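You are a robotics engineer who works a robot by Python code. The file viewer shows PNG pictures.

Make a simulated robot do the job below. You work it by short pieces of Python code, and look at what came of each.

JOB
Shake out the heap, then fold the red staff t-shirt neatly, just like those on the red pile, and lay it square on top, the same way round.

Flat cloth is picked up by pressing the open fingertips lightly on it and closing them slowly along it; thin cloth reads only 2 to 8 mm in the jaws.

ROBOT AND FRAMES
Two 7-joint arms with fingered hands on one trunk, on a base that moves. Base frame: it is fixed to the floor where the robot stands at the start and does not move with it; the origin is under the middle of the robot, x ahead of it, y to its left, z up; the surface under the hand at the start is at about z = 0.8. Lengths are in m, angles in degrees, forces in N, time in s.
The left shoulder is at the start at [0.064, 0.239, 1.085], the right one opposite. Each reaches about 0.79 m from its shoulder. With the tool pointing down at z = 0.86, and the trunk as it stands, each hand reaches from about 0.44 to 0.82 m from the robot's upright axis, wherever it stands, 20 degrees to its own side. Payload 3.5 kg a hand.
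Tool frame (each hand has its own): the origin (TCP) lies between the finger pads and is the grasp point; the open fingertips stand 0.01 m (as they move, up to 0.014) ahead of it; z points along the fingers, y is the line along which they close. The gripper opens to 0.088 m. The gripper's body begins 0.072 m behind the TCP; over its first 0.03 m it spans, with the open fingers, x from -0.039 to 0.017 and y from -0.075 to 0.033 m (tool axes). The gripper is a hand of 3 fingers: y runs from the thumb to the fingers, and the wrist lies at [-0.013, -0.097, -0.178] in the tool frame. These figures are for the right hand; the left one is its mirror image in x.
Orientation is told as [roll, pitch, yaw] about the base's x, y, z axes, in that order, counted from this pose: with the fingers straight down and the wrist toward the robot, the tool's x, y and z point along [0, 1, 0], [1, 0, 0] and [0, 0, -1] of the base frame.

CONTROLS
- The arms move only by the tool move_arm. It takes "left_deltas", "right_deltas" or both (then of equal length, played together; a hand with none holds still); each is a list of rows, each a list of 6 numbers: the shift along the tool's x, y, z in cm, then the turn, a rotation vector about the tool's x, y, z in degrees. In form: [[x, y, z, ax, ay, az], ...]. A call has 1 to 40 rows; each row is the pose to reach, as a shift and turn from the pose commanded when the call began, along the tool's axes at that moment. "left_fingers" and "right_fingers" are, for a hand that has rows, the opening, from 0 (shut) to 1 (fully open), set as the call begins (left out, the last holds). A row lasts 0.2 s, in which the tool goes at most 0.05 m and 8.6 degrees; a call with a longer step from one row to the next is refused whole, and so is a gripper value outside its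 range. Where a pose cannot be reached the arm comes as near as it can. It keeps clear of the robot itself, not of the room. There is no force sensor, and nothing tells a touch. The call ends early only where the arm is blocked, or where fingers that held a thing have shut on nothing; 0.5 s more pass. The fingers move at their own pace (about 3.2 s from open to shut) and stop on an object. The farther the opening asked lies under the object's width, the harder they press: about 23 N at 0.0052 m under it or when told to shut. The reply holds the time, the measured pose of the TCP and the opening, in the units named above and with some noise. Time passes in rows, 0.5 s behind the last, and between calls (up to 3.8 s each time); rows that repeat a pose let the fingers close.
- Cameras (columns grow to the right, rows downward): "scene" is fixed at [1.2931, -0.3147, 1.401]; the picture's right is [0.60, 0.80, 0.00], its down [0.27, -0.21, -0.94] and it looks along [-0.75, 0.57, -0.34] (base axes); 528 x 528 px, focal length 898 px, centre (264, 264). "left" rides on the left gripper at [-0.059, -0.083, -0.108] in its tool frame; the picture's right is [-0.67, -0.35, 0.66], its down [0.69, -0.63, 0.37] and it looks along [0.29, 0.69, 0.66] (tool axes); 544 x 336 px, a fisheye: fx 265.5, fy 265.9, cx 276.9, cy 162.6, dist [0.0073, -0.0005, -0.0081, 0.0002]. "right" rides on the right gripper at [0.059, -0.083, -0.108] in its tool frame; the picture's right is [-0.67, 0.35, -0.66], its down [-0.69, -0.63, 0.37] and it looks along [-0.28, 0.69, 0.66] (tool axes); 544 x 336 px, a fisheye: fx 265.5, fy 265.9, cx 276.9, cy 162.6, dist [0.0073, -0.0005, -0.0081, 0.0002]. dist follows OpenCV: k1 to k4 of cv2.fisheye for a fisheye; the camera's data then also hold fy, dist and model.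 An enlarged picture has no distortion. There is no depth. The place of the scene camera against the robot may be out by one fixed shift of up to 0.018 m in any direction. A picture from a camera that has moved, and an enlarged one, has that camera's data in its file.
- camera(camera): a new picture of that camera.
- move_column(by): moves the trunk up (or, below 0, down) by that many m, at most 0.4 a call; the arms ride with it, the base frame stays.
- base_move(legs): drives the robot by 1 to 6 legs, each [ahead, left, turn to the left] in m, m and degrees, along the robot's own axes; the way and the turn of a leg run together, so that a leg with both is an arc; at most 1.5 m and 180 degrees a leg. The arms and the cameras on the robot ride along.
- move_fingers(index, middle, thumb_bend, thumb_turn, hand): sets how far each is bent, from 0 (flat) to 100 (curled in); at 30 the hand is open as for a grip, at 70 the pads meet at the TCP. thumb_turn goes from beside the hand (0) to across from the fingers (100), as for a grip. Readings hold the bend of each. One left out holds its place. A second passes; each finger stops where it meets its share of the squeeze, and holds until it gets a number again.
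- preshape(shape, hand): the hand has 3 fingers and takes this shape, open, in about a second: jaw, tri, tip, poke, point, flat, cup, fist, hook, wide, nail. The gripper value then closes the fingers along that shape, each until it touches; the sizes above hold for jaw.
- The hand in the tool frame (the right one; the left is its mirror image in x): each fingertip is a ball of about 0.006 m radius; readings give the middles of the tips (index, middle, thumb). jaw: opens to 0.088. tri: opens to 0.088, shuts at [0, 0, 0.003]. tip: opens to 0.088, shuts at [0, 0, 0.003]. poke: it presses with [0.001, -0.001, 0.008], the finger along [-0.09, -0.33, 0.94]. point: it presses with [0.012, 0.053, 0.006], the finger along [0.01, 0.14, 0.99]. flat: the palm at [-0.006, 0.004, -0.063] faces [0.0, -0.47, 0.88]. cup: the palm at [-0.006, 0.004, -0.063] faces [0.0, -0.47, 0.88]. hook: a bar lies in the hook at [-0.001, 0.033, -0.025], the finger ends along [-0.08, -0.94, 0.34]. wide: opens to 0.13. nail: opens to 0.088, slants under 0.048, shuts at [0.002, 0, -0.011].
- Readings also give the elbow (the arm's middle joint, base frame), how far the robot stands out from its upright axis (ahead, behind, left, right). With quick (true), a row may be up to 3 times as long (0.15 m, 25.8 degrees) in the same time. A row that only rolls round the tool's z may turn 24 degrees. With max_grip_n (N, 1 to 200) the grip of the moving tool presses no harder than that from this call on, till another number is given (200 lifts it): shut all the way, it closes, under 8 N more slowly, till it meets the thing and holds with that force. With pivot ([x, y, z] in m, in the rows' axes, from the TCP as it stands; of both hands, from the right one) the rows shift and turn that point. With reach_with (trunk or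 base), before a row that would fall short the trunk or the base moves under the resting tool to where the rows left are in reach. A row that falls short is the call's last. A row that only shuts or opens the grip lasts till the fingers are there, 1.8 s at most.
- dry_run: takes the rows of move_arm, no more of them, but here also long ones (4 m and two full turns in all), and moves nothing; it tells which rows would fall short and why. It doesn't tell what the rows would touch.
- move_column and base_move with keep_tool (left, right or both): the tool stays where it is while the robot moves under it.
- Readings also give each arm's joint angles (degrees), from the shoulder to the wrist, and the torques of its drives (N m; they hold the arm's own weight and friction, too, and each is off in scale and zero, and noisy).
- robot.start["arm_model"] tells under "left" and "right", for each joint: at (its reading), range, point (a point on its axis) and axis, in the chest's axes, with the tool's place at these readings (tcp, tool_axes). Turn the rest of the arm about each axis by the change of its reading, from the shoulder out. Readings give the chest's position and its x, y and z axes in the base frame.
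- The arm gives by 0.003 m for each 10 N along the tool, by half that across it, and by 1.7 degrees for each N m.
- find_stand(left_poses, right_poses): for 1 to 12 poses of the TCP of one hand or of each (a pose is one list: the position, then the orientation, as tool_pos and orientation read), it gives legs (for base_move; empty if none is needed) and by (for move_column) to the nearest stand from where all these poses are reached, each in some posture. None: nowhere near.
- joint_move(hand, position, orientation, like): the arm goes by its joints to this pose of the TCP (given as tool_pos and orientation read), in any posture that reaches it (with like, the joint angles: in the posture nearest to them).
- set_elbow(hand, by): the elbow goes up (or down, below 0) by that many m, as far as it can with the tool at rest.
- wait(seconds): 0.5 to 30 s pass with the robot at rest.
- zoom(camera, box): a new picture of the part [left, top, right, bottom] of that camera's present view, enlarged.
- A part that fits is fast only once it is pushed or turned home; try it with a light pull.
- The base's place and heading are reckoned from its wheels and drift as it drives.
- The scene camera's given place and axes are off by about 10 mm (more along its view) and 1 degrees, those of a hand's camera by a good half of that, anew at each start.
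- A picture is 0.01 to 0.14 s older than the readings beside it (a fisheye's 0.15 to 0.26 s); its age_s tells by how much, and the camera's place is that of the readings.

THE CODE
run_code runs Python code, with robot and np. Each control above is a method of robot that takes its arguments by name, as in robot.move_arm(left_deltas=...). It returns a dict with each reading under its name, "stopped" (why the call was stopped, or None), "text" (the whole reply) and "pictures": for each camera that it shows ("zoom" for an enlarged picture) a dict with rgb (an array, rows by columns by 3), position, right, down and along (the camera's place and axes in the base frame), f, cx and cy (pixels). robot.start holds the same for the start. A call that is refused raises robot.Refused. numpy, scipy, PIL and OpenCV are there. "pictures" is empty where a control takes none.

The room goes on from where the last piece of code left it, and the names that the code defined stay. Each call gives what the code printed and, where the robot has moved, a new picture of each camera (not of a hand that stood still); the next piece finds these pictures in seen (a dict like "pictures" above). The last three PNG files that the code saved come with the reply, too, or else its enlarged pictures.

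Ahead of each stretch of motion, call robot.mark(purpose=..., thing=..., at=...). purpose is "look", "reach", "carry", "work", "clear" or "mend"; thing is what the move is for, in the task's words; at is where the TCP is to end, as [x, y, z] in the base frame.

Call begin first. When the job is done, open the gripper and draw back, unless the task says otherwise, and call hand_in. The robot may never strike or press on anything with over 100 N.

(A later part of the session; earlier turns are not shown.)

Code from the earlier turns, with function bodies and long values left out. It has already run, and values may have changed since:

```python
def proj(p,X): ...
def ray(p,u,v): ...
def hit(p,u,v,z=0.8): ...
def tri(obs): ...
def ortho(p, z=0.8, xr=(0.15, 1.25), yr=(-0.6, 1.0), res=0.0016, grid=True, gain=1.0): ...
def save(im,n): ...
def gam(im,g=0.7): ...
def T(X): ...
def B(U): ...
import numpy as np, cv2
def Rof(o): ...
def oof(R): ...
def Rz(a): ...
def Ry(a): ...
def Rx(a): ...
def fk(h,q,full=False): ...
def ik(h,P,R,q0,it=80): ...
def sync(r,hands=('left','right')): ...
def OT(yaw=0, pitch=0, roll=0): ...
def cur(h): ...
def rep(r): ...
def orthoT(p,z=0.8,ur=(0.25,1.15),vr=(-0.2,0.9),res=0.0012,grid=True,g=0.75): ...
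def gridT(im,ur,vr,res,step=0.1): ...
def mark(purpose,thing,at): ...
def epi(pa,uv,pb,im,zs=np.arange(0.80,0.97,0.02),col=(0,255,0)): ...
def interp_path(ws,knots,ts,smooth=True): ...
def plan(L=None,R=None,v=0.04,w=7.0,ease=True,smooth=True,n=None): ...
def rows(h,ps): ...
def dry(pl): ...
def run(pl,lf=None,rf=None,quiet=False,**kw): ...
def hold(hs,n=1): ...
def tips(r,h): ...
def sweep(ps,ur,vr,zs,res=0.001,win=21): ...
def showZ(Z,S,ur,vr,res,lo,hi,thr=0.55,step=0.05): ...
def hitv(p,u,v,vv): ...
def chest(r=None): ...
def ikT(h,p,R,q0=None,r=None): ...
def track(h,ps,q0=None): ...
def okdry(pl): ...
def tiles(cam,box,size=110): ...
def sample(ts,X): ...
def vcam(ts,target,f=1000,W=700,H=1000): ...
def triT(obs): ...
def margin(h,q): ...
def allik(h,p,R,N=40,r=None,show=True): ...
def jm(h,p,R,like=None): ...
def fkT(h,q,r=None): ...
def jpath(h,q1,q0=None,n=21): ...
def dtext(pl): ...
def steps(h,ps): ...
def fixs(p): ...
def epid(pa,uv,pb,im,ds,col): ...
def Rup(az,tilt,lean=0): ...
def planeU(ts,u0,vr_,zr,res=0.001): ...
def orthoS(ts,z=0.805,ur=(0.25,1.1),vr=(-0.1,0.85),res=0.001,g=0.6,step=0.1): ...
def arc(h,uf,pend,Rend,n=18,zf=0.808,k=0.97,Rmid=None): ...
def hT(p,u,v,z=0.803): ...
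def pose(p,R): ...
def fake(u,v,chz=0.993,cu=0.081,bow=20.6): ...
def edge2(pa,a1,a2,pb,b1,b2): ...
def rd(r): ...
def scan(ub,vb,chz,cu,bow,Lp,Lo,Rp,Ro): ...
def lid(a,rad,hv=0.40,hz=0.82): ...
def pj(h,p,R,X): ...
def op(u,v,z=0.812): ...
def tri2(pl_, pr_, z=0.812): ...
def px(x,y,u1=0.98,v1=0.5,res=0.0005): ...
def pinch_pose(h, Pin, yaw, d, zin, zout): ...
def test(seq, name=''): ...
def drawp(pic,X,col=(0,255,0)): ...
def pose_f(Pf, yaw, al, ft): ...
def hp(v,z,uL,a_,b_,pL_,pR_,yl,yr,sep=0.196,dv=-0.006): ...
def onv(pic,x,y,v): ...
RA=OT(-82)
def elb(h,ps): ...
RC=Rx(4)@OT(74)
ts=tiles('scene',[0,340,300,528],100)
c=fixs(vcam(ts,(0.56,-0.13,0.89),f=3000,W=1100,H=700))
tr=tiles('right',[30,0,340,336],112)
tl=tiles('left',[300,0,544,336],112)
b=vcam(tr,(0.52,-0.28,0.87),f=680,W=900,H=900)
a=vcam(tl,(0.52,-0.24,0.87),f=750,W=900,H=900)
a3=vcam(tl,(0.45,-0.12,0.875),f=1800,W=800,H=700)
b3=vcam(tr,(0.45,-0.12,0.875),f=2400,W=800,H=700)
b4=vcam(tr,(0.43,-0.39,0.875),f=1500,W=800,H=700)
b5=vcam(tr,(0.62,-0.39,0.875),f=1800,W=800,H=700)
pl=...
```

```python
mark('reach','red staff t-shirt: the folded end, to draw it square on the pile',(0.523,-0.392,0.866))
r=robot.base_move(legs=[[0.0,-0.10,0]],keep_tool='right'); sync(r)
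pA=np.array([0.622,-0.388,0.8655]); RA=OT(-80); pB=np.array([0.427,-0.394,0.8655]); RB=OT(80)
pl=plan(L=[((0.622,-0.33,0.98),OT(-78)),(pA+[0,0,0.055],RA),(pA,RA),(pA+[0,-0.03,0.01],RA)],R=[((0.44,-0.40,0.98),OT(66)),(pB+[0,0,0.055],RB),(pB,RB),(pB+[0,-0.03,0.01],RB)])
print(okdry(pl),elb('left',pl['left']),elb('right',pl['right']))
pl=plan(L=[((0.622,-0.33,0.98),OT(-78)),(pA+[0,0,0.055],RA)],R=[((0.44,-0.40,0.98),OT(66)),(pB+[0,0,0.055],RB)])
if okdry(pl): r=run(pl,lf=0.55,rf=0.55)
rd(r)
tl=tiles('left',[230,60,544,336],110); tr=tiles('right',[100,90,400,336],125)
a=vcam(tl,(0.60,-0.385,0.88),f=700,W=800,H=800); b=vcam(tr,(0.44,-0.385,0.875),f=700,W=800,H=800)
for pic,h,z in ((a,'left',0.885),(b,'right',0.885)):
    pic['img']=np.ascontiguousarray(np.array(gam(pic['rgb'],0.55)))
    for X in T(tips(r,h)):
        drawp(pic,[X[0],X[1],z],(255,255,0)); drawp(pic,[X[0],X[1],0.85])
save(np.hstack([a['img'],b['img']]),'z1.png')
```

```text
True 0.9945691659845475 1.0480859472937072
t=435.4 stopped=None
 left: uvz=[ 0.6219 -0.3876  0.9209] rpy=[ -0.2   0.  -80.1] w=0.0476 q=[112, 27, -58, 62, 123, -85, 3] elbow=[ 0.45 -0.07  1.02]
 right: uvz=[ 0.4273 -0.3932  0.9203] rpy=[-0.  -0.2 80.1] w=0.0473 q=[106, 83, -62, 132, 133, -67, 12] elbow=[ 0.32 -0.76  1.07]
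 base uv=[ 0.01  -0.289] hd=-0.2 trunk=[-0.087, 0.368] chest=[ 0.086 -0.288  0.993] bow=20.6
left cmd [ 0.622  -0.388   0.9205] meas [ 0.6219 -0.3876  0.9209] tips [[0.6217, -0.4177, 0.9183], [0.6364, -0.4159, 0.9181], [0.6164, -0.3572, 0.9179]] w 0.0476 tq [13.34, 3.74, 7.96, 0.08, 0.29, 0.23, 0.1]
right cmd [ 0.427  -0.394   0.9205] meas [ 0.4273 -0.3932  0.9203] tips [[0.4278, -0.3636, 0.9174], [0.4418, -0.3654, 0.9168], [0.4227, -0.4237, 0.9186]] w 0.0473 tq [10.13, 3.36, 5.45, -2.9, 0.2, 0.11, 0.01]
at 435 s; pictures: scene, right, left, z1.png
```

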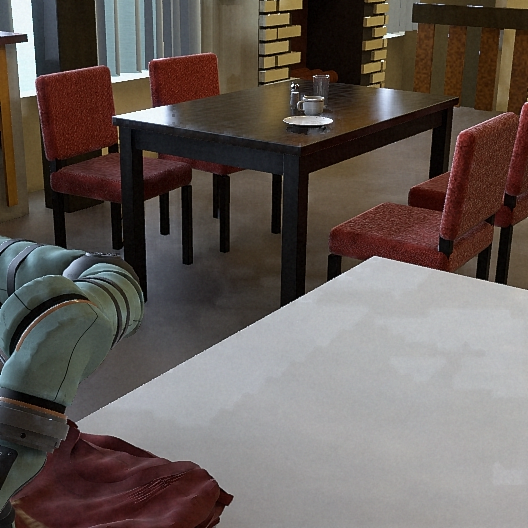

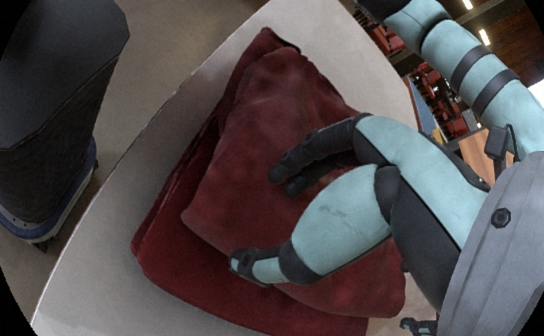

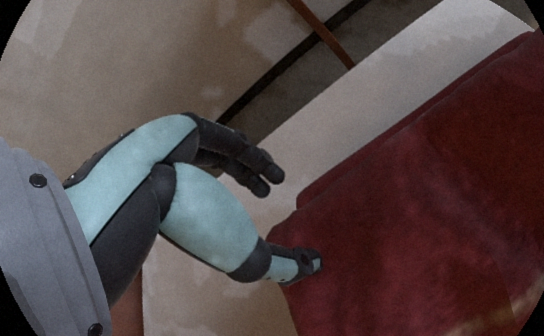

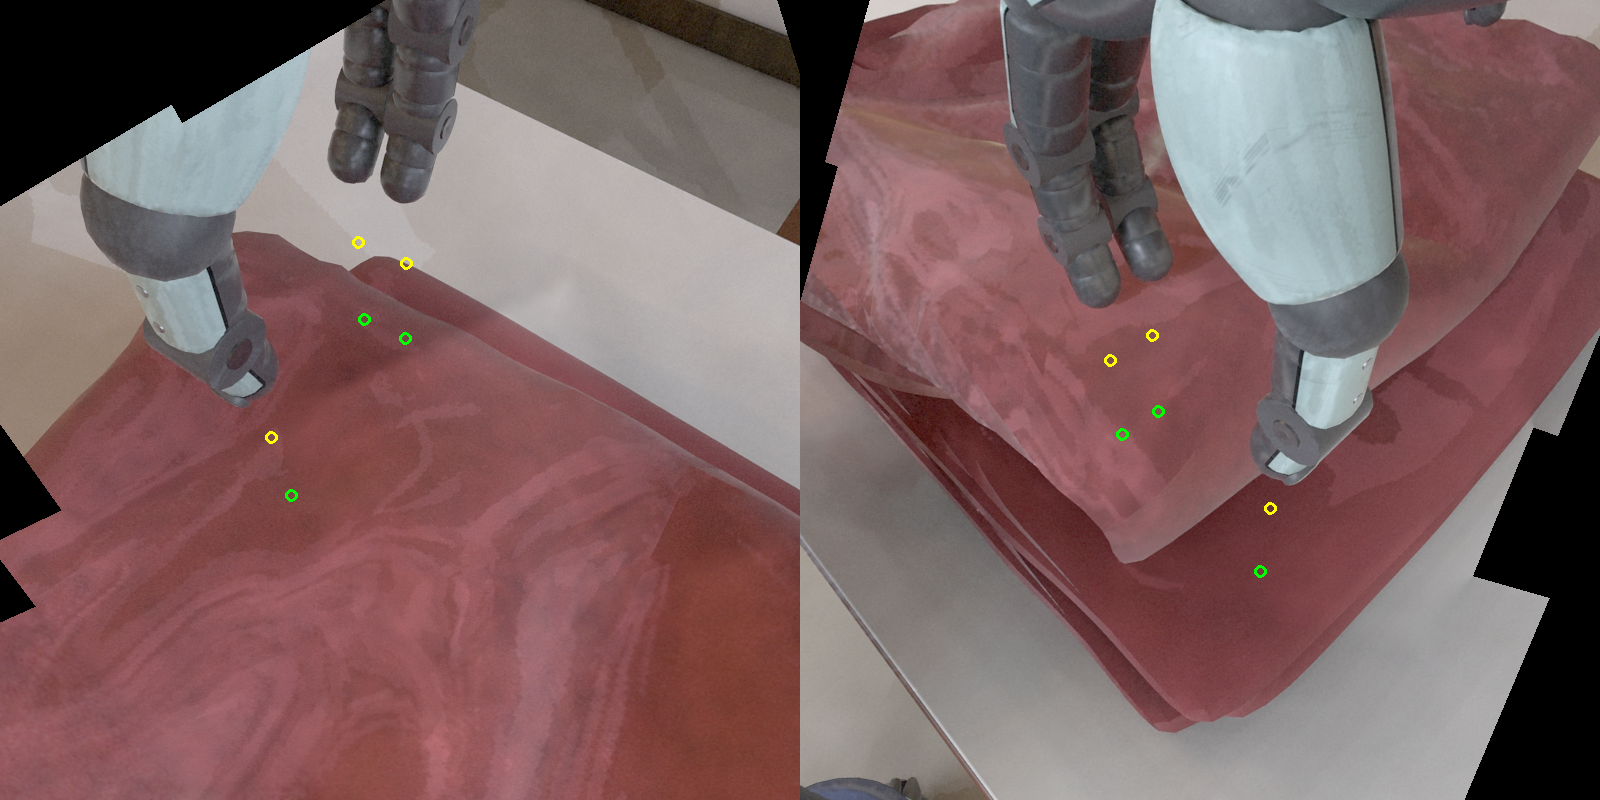

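```python
zA=zB=0.8705
r=run(plan(L=[((0.622,-0.388,zA),RA)],R=[((0.427,-0.394,zB),RB)],v=0.012),quiet=True); rd(r)
dA=r['left_tool_pos'][2]-zA; dB=r['right_tool_pos'][2]-zB; print(dA,dB)
```

```text
left cmd [ 0.622  -0.388   0.8705] meas [ 0.6214 -0.388   0.871 ] tips [[0.6212, -0.418, 0.8684], [0.6359, -0.4163, 0.8681], [0.6163, -0.3572, 0.8691]] w 0.0479 tq [12.2, 4.08, 7.39, 0.39, 0.22, 0.24, 0.14]
right cmd [ 0.427  -0.394   0.8705] meas [ 0.4271 -0.3936  0.8721] tips [[0.4277, -0.3639, 0.8691], [0.4411, -0.3662, 0.8689], [0.4225, -0.4241, 0.8704]] w 0.0476 tq [8.13, 3.39, 4.36, -1.69, 0.05, -0.18, -0.06]
0.0004999999999999449 0.0015999999999999348
at 437 s; pictures: scene, right, left
```

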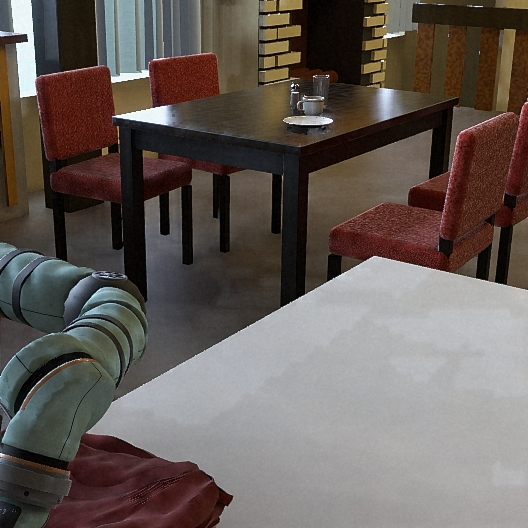

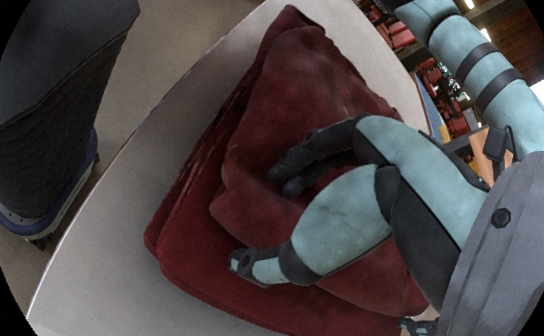

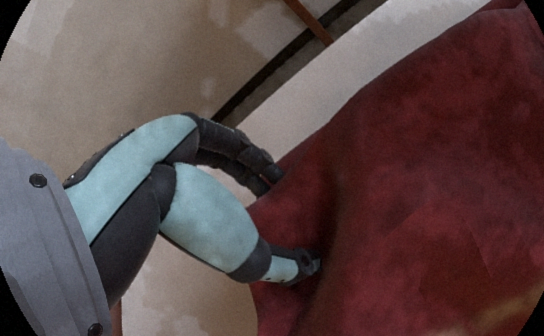

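```python
RA2=Rx(4)@RA; RB2=Rx(5)@RB
r=run(plan(L=[((0.619,-0.372,0.8708),RA2)],R=[((0.430,-0.378,0.8705),RB2)],n=9,ease=False),lf=0.0,rf=0.0,quiet=True); rd(r)
mark('work','red staff t-shirt: draw it square on the pile',(0.524,-0.408,0.878))
r=run(plan(L=[((0.619,-0.382,0.884),RA2)],R=[((0.430,-0.387,0.884),RB2)],n=3),quiet=True); rd(r)
tl=tiles('left',[230,0,544,336],110); tr=tiles('right',[100,0,400,336],125)
a=vcam(tl,(0.58,-0.37,0.88),f=550,W=800,H=800); b=vcam(tr,(0.44,-0.36,0.875),f=550,W=800,H=800)
save(np.hstack([gam(a['rgb'],0.55),gam(b['rgb'],0.55)]),'z1.png')
```

```text
left cmd [ 0.619  -0.372   0.8708] meas [ 0.6189 -0.3716  0.871 ] tips [[0.6135, -0.3752, 0.8665], [0.6291, -0.3708, 0.8664], [0.6166, -0.3539, 0.8702]] w 0.0 tq [12.82, 3.7, 7.75, 0.01, 0.13, 0.07, 0.13]
right cmd [ 0.43   -0.378   0.8705] meas [ 0.43   -0.3777  0.8714] tips [[0.4242, -0.3744, 0.8669], [0.4399, -0.3749, 0.866], [0.4273, -0.393, 0.8656]] w 0.0 tq [9.68, 3.59, 5.19, -1.81, 0.1, 0.01, -0.01]
left cmd [ 0.619 -0.382  0.884] meas [ 0.6195 -0.3818  0.8841] tips [[0.6153, -0.3841, 0.8814], [0.6297, -0.381, 0.8795], [0.618, -0.3666, 0.8814]] w 0.0 tq [12.87, 4.35, 8.21, 0.56, 0.17, 0.35, 0.13]
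right cmd [ 0.43  -0.387  0.884] meas [ 0.4301 -0.3869  0.8838] tips [[0.4257, -0.3833, 0.8805], [0.4424, -0.3843, 0.8805], [0.428, -0.3996, 0.8801]] w 0.0 tq [9.59, 3.74, 5.55, -2.32, 0.12, 0.07, 0.03]
at 441 s; pictures: scene, right, left, z1.png
```

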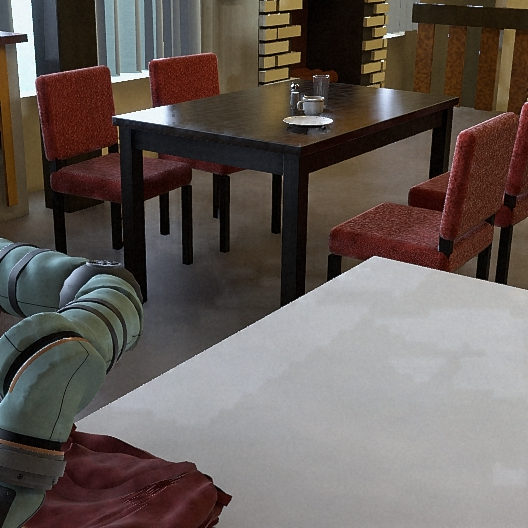

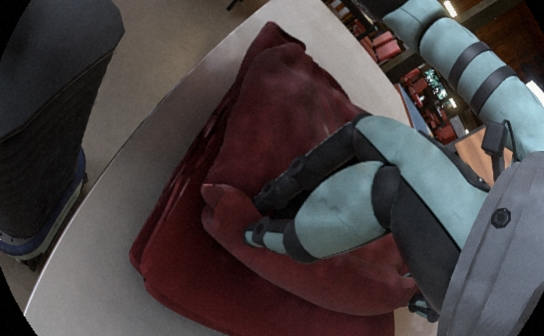

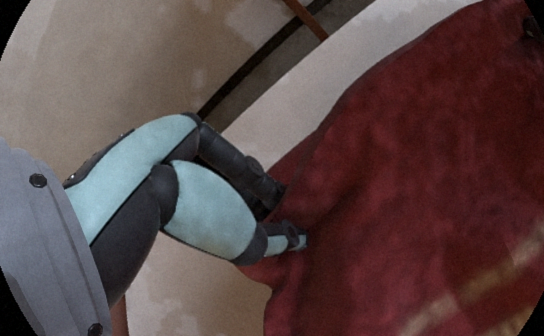

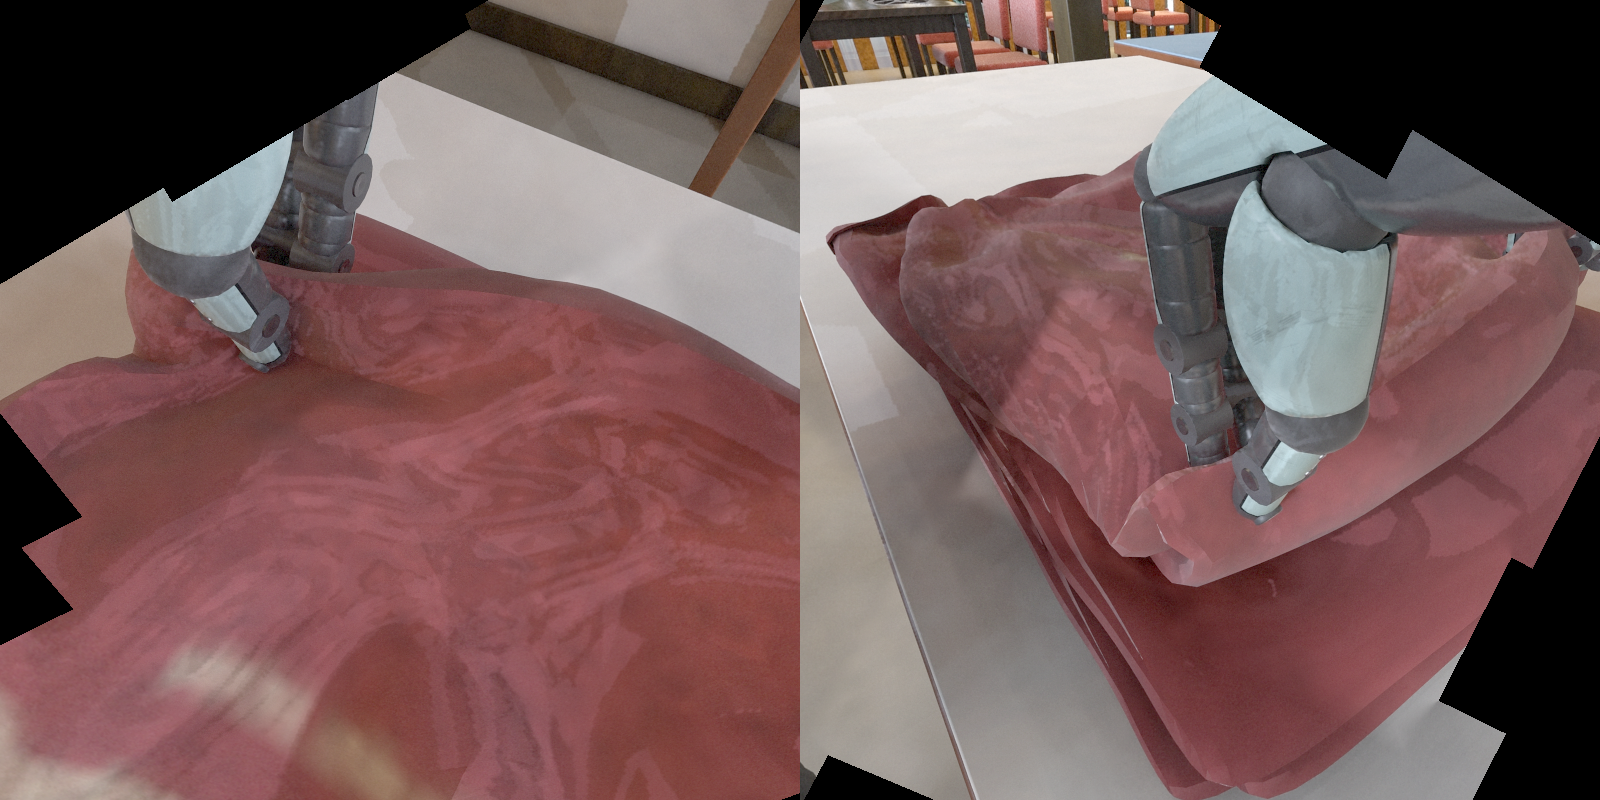

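```python
pl=plan(L=[((0.620,-0.398,0.882),Rx(8)@RA),((0.620,-0.408,0.874),Rx(12)@RA)],R=[((0.427,-0.396,0.882),Rx(9)@RB),((0.426,-0.402,0.874),Rx(12)@RB)],n=6)
if okdry(pl): r=run(pl)
ts=tiles('scene',[0,380,300,528],100)
c=fixs(vcam(ts,(0.56,-0.13,0.89),f=3000,W=1100,H=700)); save(gam(c['rgb'],0.55),'z2.png')
tl=tiles('left',[230,0,544,336],110); tr=tiles('right',[100,0,400,336],125)
a=vcam(tl,(0.58,-0.38,0.88),f=550,W=800,H=800); b=vcam(tr,(0.44,-0.36,0.875),f=550,W=800,H=800)
save(np.hstack([gam(a['rgb'],0.55),gam(b['rgb'],0.55)]),'z1.png')
```

```text
t=442.8 stopped=None
 left: uvz=[ 0.6205 -0.4079  0.8743] rpy=[  2.1  12.  -79.8] w=0.0 q=[116, 17, -65, 51, 122, -90, 4] elbow=[ 0.44 -0.12  1.03]
 right: uvz=[ 0.4258 -0.402   0.8742] rpy=[  1.9 -11.5  79.7] w=0.0 q=[90, 90, -60, 136, 128, -47, -7] elbow=[ 0.28 -0.79  1.04]
 base uv=[ 0.01  -0.289] hd=-0.2 trunk=[-0.087, 0.368] chest=[ 0.086 -0.288  0.992] bow=20.6
at 443 s; pictures: scene, right, left, z2.png, z1.png
```

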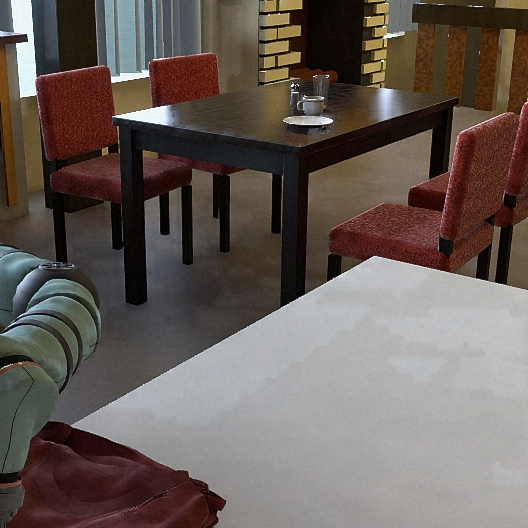

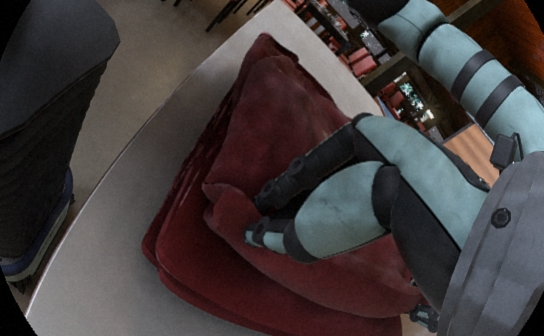

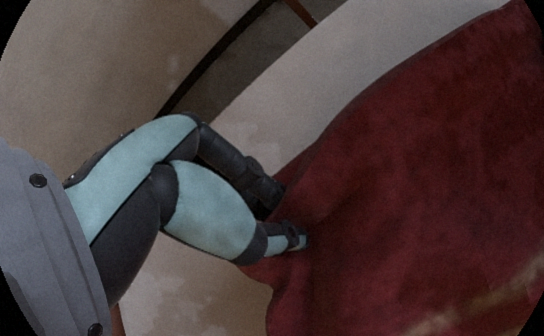

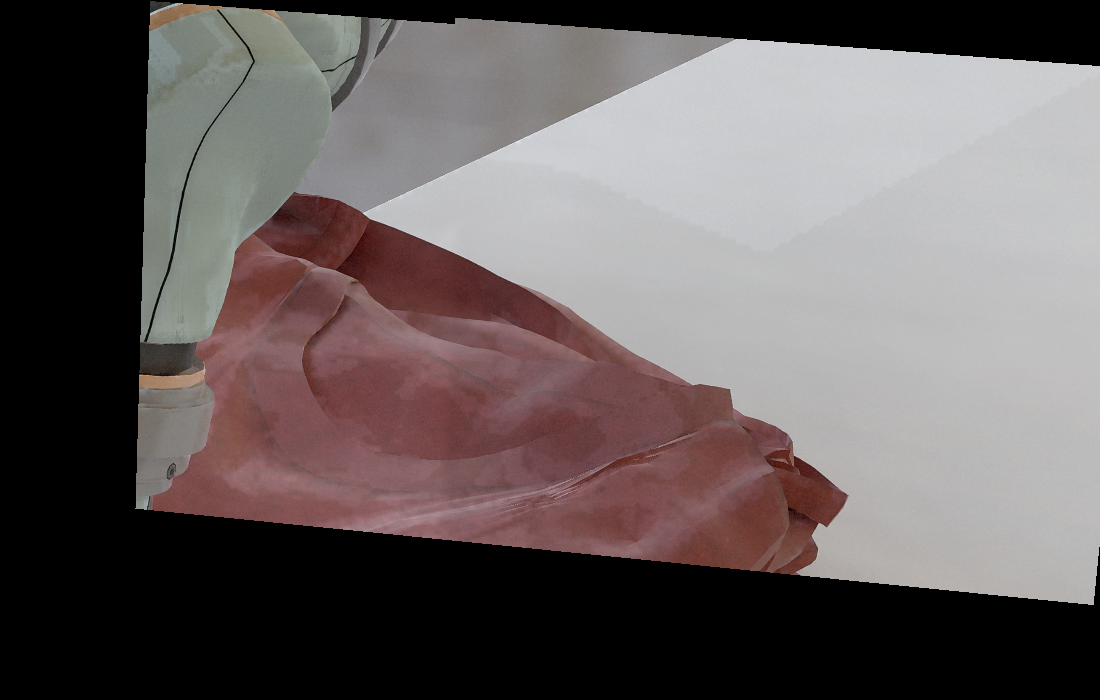

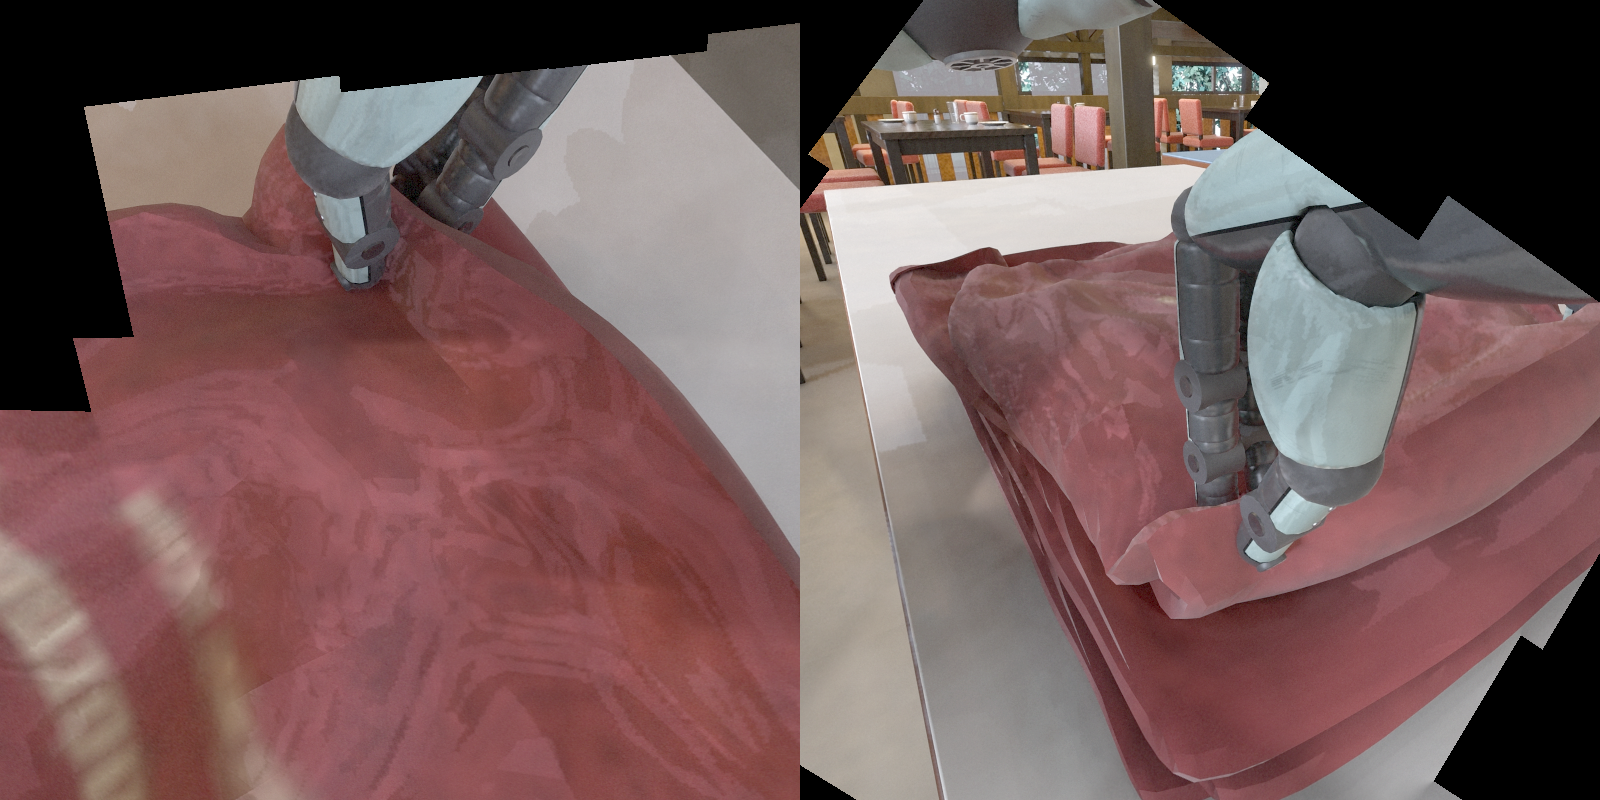

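```python
mark('clear','red staff t-shirt: let go of the fold',(0.54,-0.3,1.05))
r=run(plan(L=[((0.622,-0.426,0.876),Rx(5)@RA)],R=[((0.424,-0.420,0.876),Rx(5)@RB)],n=8,ease=False),lf=0.5,rf=0.5,quiet=True)
pl=plan(L=[((0.622,-0.432,0.92),RA),((0.62,-0.33,1.0),Rx(-4)@OT(-77)),((0.62,-0.12,1.05),Rx(-8)@OT(-74))],
        R=[((0.424,-0.426,0.92),RB),((0.44,-0.425,0.99),OT(62)),((0.46,-0.43,1.05),OT(42))])
if okdry(pl): r=run(pl)
tr=tiles('right',[30,0,340,336],112); tl=tiles('left',[300,0,544,336],112)
b=vcam(tr,(0.52,-0.29,0.87),f=680,W=900,H=900); a=vcam(tl,(0.52,-0.24,0.87),f=700,W=900,H=900)
save(np.hstack([gam(a['rgb'],0.55),gam(b['rgb'],0.55)]),'z1.png')
save(np.vstack([np.array(orthoS(tl,0.88,(0.34,0.71),(-0.52,-0.04),0.0005,0.55,0.02)),np.array(orthoS(tr,0.88,(0.34,0.71),(-0.52,-0.04),0.0005,0.55,0.02))]),'z2.png')
print(T(tl[0]['position']),T(tr[0]['position']))
```

```text
t=447.9 stopped=None
 left: uvz=[ 0.6205 -0.1186  1.0496] rpy=[ -2.4  -7.6 -73.7] w=0.044 q=[108, 64, -45, 72, 150, -105, 2] elbow=[0.39 0.12 1.06]
 right: uvz=[ 0.46   -0.4281  1.05  ] rpy=[ 0.   0.1 42. ] w=0.0442 q=[129, 86, -64, 122, 137, -89, 56] elbow=[ 0.29 -0.75  1.13]
 base uv=[ 0.01  -0.289] hd=-0.2 trunk=[-0.087, 0.368] chest=[ 0.085 -0.287  0.994] bow=20.5
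[ 0.54115975 -0.04123069  1.1479    ] [ 0.35867873 -0.43973157  1.1584    ]
at 448 s; pictures: scene, right, left, z1.png, z2.png
```

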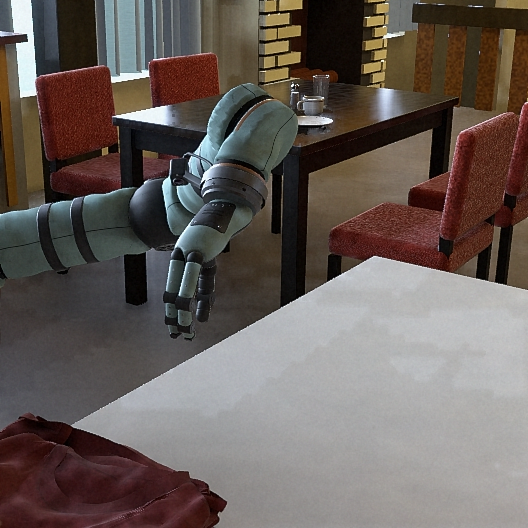

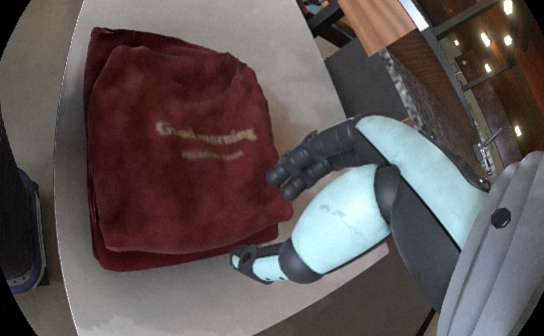

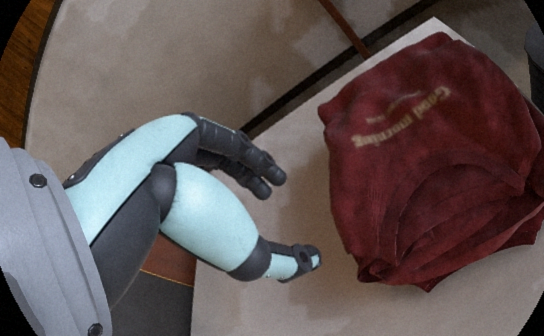

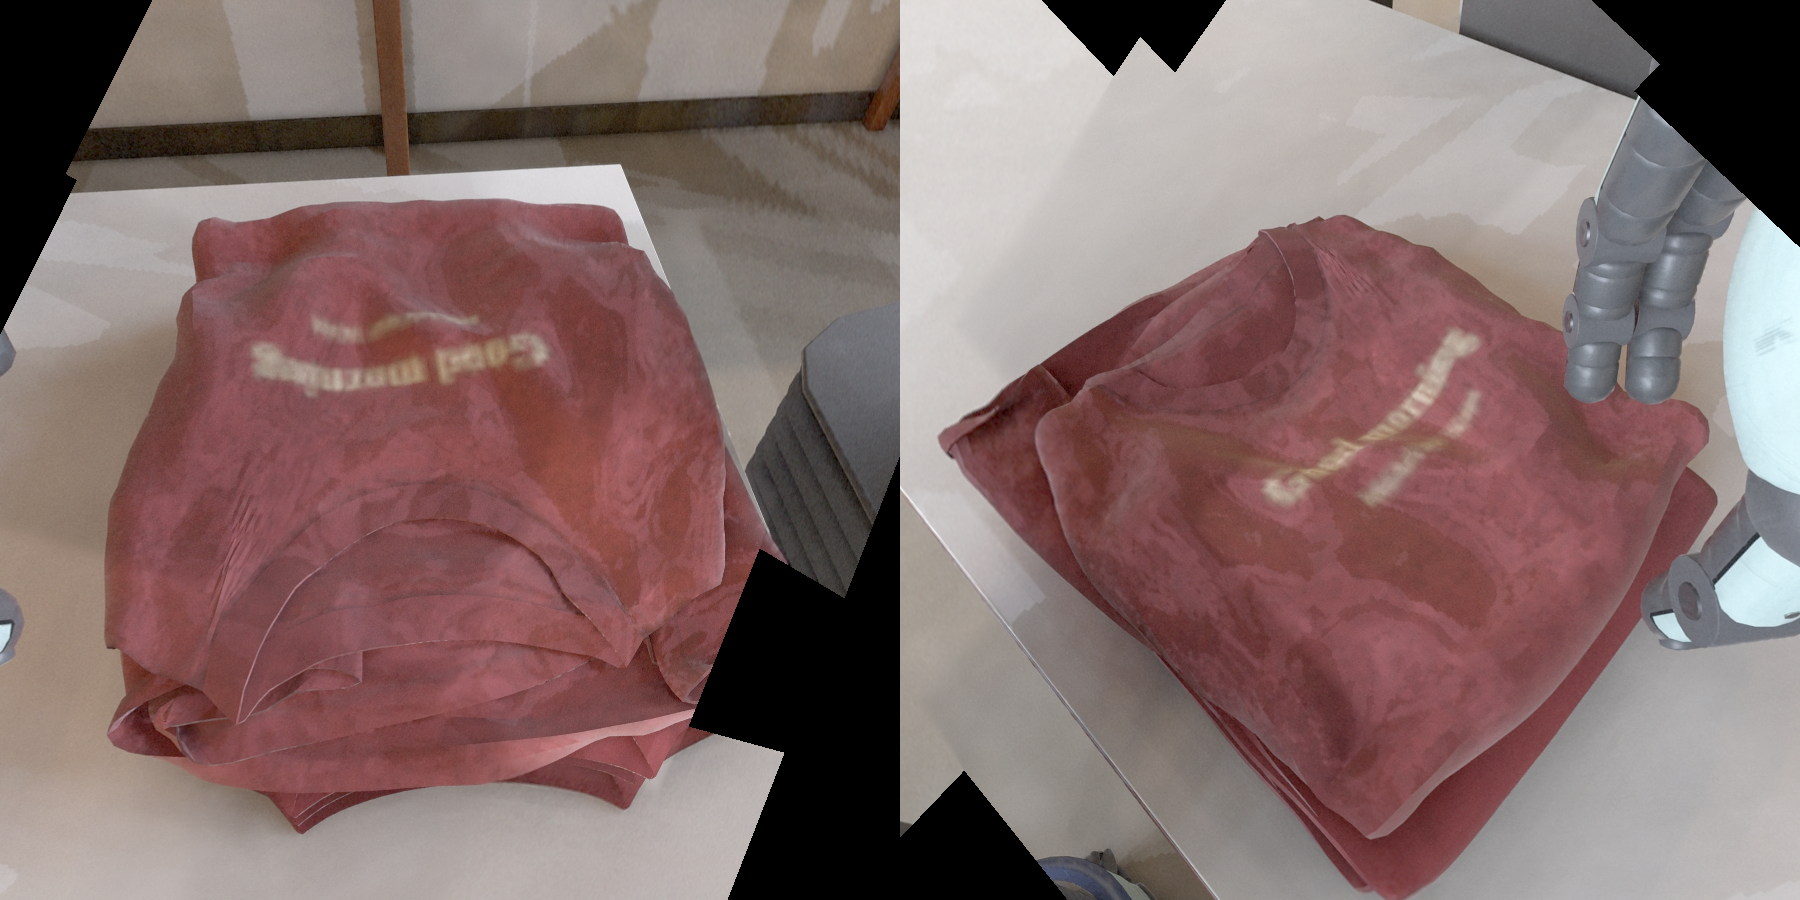

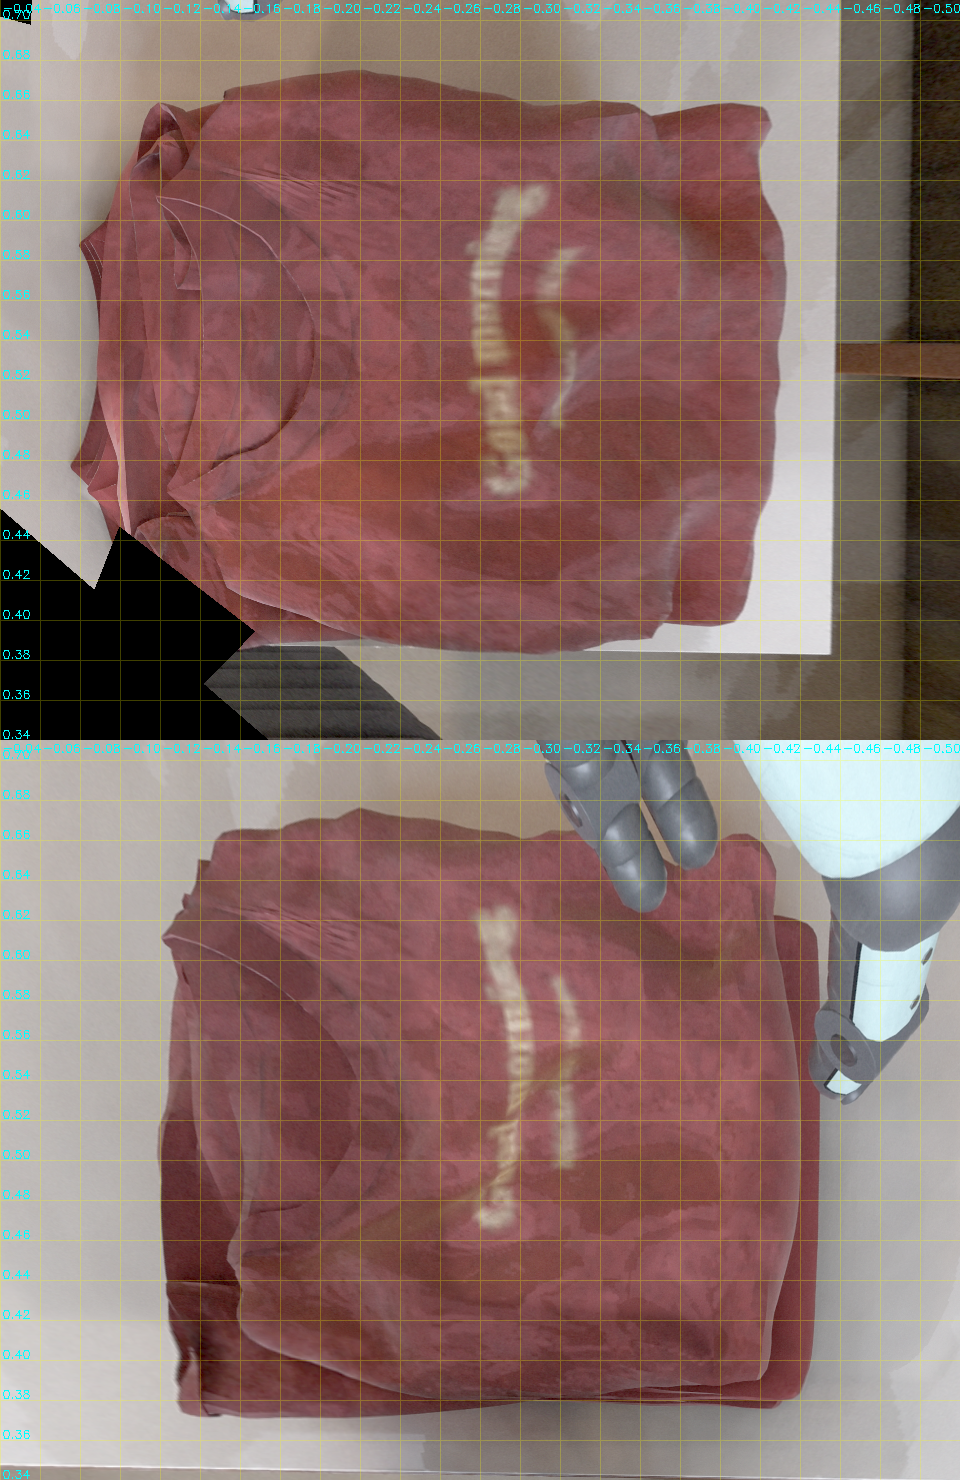

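```python
for n_,p,q in [('near fold corner',(615,212),(475,835)),('far fold corner',(200,222),(803,420)),('G',(538,350),(383,492)),('g',(262,362),(565,340)),('far neck',(240,722),(362,232)),('near neck',(625,667),(185,385)),('far shoulder',(108,645),(435,218)),('pile near neck',(655,777),None),('hem near flap',(655,645),(140,368))]:
    print(n_,triT([(a,*p),(b,*q)]) if q else hT(a,*p,0.846))
print('pile end',hT(b,500,895,0.852),hT(b,640,720,0.852),hT(b,815,500,0.852))
print('shirt fold',hT(b,480,835,0.872),hT(b,640,690,0.872),hT(b,805,440,0.875))
print('near side',hT(b,40,440,0.862),hT(b,170,580,0.86),hT(b,330,730,0.875))
# plane sweep for the top's height
from scipy.ndimage import gaussian_filter,uniform_filter
us=np.arange(0.68,0.37,-0.001); vs=np.arange(-0.09,-0.46,-0.001); V,U=np.meshgrid(vs,us)
def hpass(im):
    g=np.log(im.astype(float).mean(-1)+2); return gaussian_filter(g,2)-gaussian_filter(g,14)
zs=np.arange(0.85,0.925,0.002); sc=[]
for z in zs:
    X=B(np.stack([U,V,np.full_like(U,z)],-1)); A_=hpass(sample(tl,X)); B_=hpass(sample(tr,X))
    sc.append(gaussian_filter(A_*B_,14)/np.sqrt(gaussian_filter(A_*A_,14)*gaussian_filter(B_*B_,14)+1e-12))
sc=np.array(sc); Z=zs[sc.argmax(0)]; Q=sc.max(0)
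np.set_printoptions(linewidth=200)
print(np.where(Q>0.55,(Z*1000).round(),0).astype(int)[30:-20:30,40:-20:30])
ts=tiles('scene',[0,380,300,528],100)
c=fixs(vcam(ts,(0.56,-0.13,0.87),f=3600,W=1100,H=700)); save(gam(c['rgb'],0.6),'z2.png')
```

```text
near fold corner (array([ 0.3937, -0.4192,  0.8689]), array([0.0006, 0.0006]))
far fold corner (array([ 0.6552, -0.4194,  0.8814]), array([0.0003, 0.0003]))
G (array([ 0.4701, -0.29  ,  0.8833]), array([0.0015, 0.0015]))
g (array([ 0.6112, -0.2933,  0.8873]), array([0.0015, 0.0015]))
far neck (array([ 0.6127, -0.1198,  0.8763]), array([0.0011, 0.0011]))
near neck (array([ 0.4565, -0.1308,  0.8544]), array([0.0009, 0.0009]))
far shoulder (array([ 0.6595, -0.1504,  0.8818]), array([0.0039, 0.0039]))
pile near neck [ 0.4541 -0.0893  0.846 ]
hem near flap (array([ 0.4438, -0.1288,  0.8786]), array([0.0067, 0.0067]))
pile end [ 0.3878 -0.4385  0.852 ] [ 0.478  -0.4417  0.852 ] [ 0.6386 -0.4472  0.852 ]
shirt fold [ 0.3951 -0.4211  0.872 ] [ 0.4805 -0.4349  0.872 ] [ 0.6501 -0.426   0.875 ]
near side [ 0.3749 -0.1145  0.862 ] [ 0.3761 -0.2395  0.86  ] [ 0.3817 -0.3531  0.875 ]
[[864   0 878 882 886 888 888   0   0   0   0]
 [  0 872 880 880 886 890 890   0 872   0   0]
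 [  0 872 870 870   0   0   0 924 894   0 866]
 [  0 870 868 866 868 868 870   0   0   0 866]
 [864 868 866 862 868   0   0 880   0   0 864]
 [  0 866 866 864   0   0 878 878 876   0 864]
 [  0   0   0   0   0 884 884 890 886   0 862]
 [  0   0 870 876 886 884 890 890   0   0 860]
 [  0   0   0   0   0   0   0   0   0   0 916]]
at 448 s; pictures: z2.png
```

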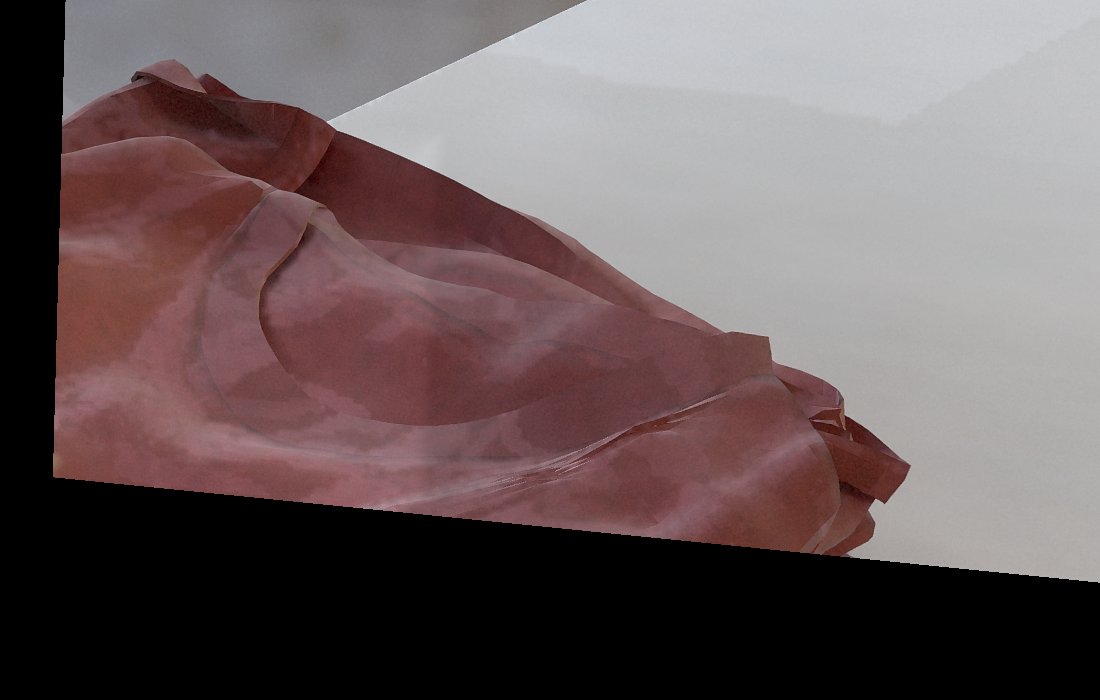

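```python
mark('clear','red staff t-shirt on the red pile',(0.30,-0.28,1.09))
pl=plan(L=[((0.61,-0.118,1.09),Rx(-8)@Ry(-8)@OT(-70))],R=[((0.455,-0.43,1.09),Ry(-8)@OT(40))],n=5)
if okdry(pl): r=run(pl,lf=1.0,rf=1.0,quiet=True)
r=robot.base_move(legs=[[-0.22,0,0]]); sync(r); rep(r)
tr=tiles('right',[100,0,400,336],112); tl=tiles('left',[230,0,544,336],112)
b=vcam(tr,(0.52,-0.28,0.86),f=1100,W=900,H=800); a=vcam(tl,(0.52,-0.27,0.86),f=1000,W=900,H=800)
save(np.hstack([gam(a['rgb'],0.6),gam(b['rgb'],0.6)]),'z1.png')
```

```text
t=452.2 stopped=None
 left: uvz=[ 0.3976 -0.1201  1.089 ] rpy=[  4.4 -10.4 -70.1] w=0.0815 q=[111, 69, -44, 79, 145, -98, 5] elbow=[0.16 0.13 1.08]
 right: uvz=[ 0.2401 -0.4324  1.0893] rpy=[-5.2 -6.1 40. ] w=0.0834 q=[134, 87, -61, 122, 135, -92, 60] elbow=[ 0.06 -0.75  1.14]
 base uv=[-0.211 -0.286] hd=-0.5 trunk=[-0.087, 0.368] chest=[-0.129 -0.287  0.993] bow=20.6
at 454 s; pictures: scene, right, left, z1.png
```

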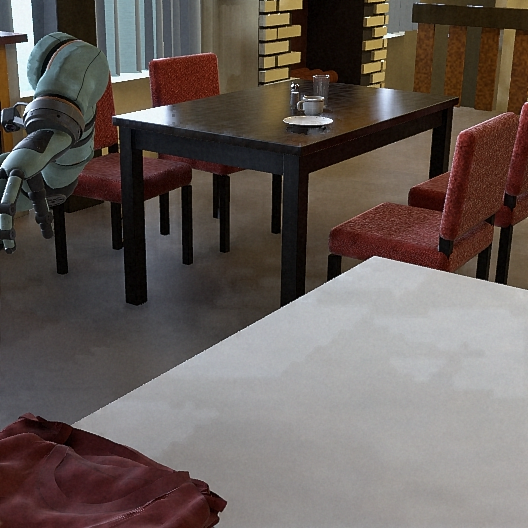

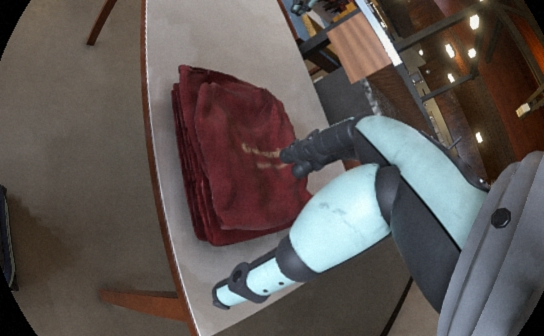

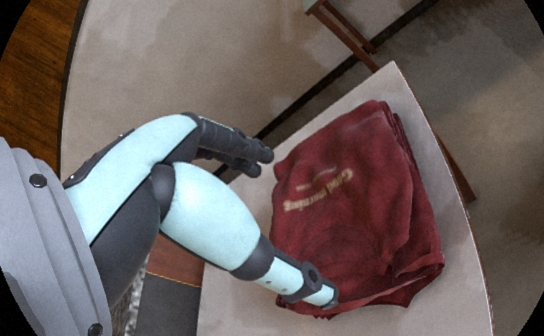

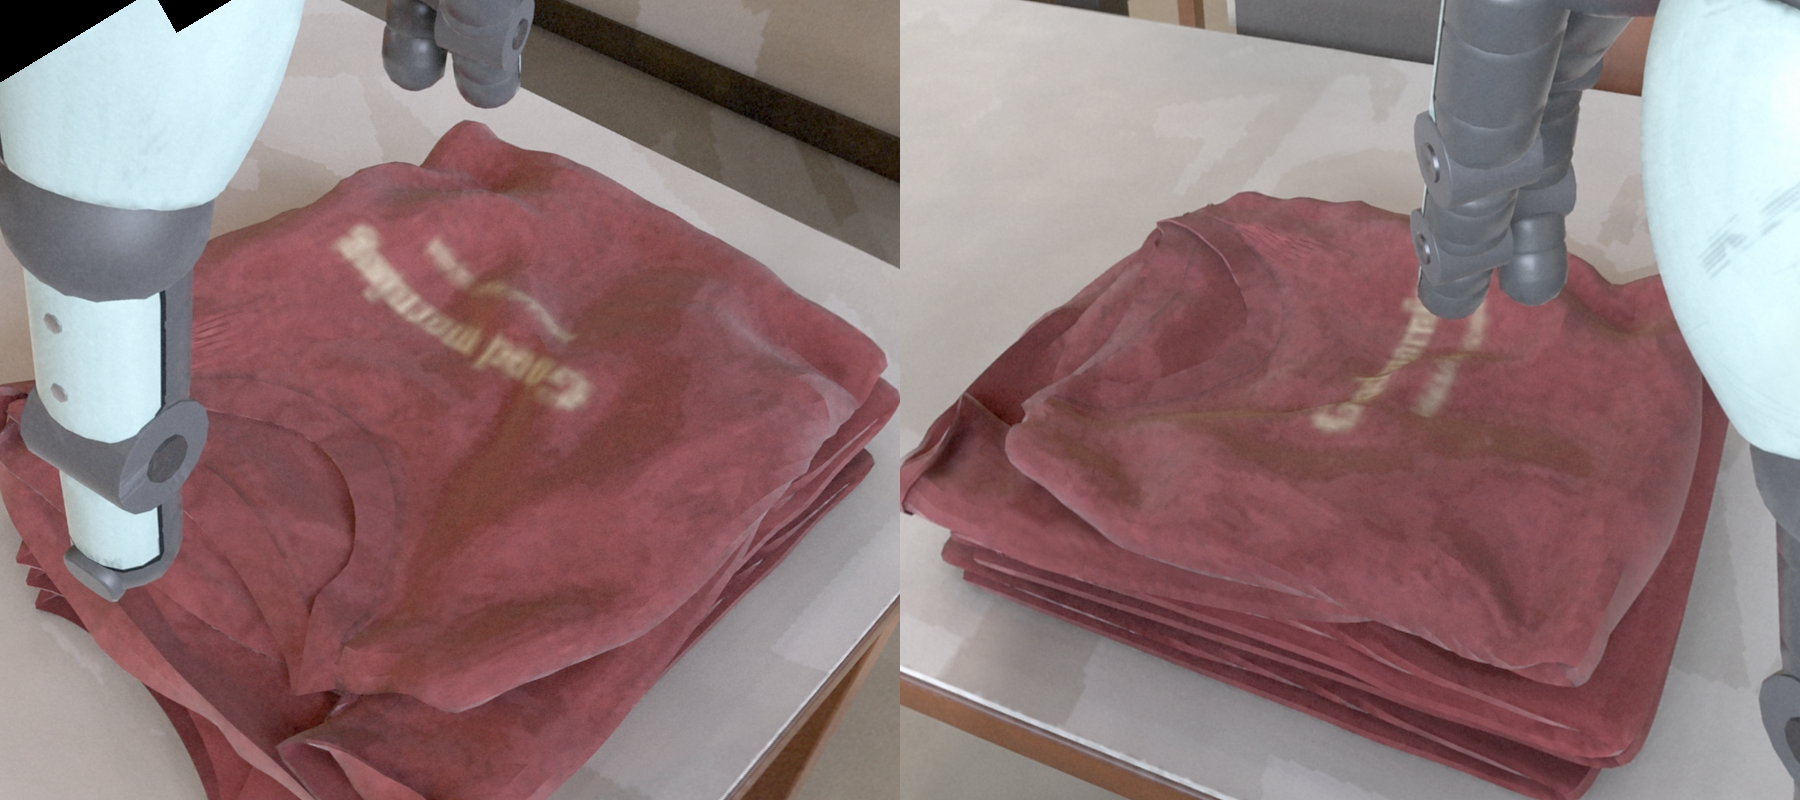

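Request:
hand_in()

```text
Handed in.
```

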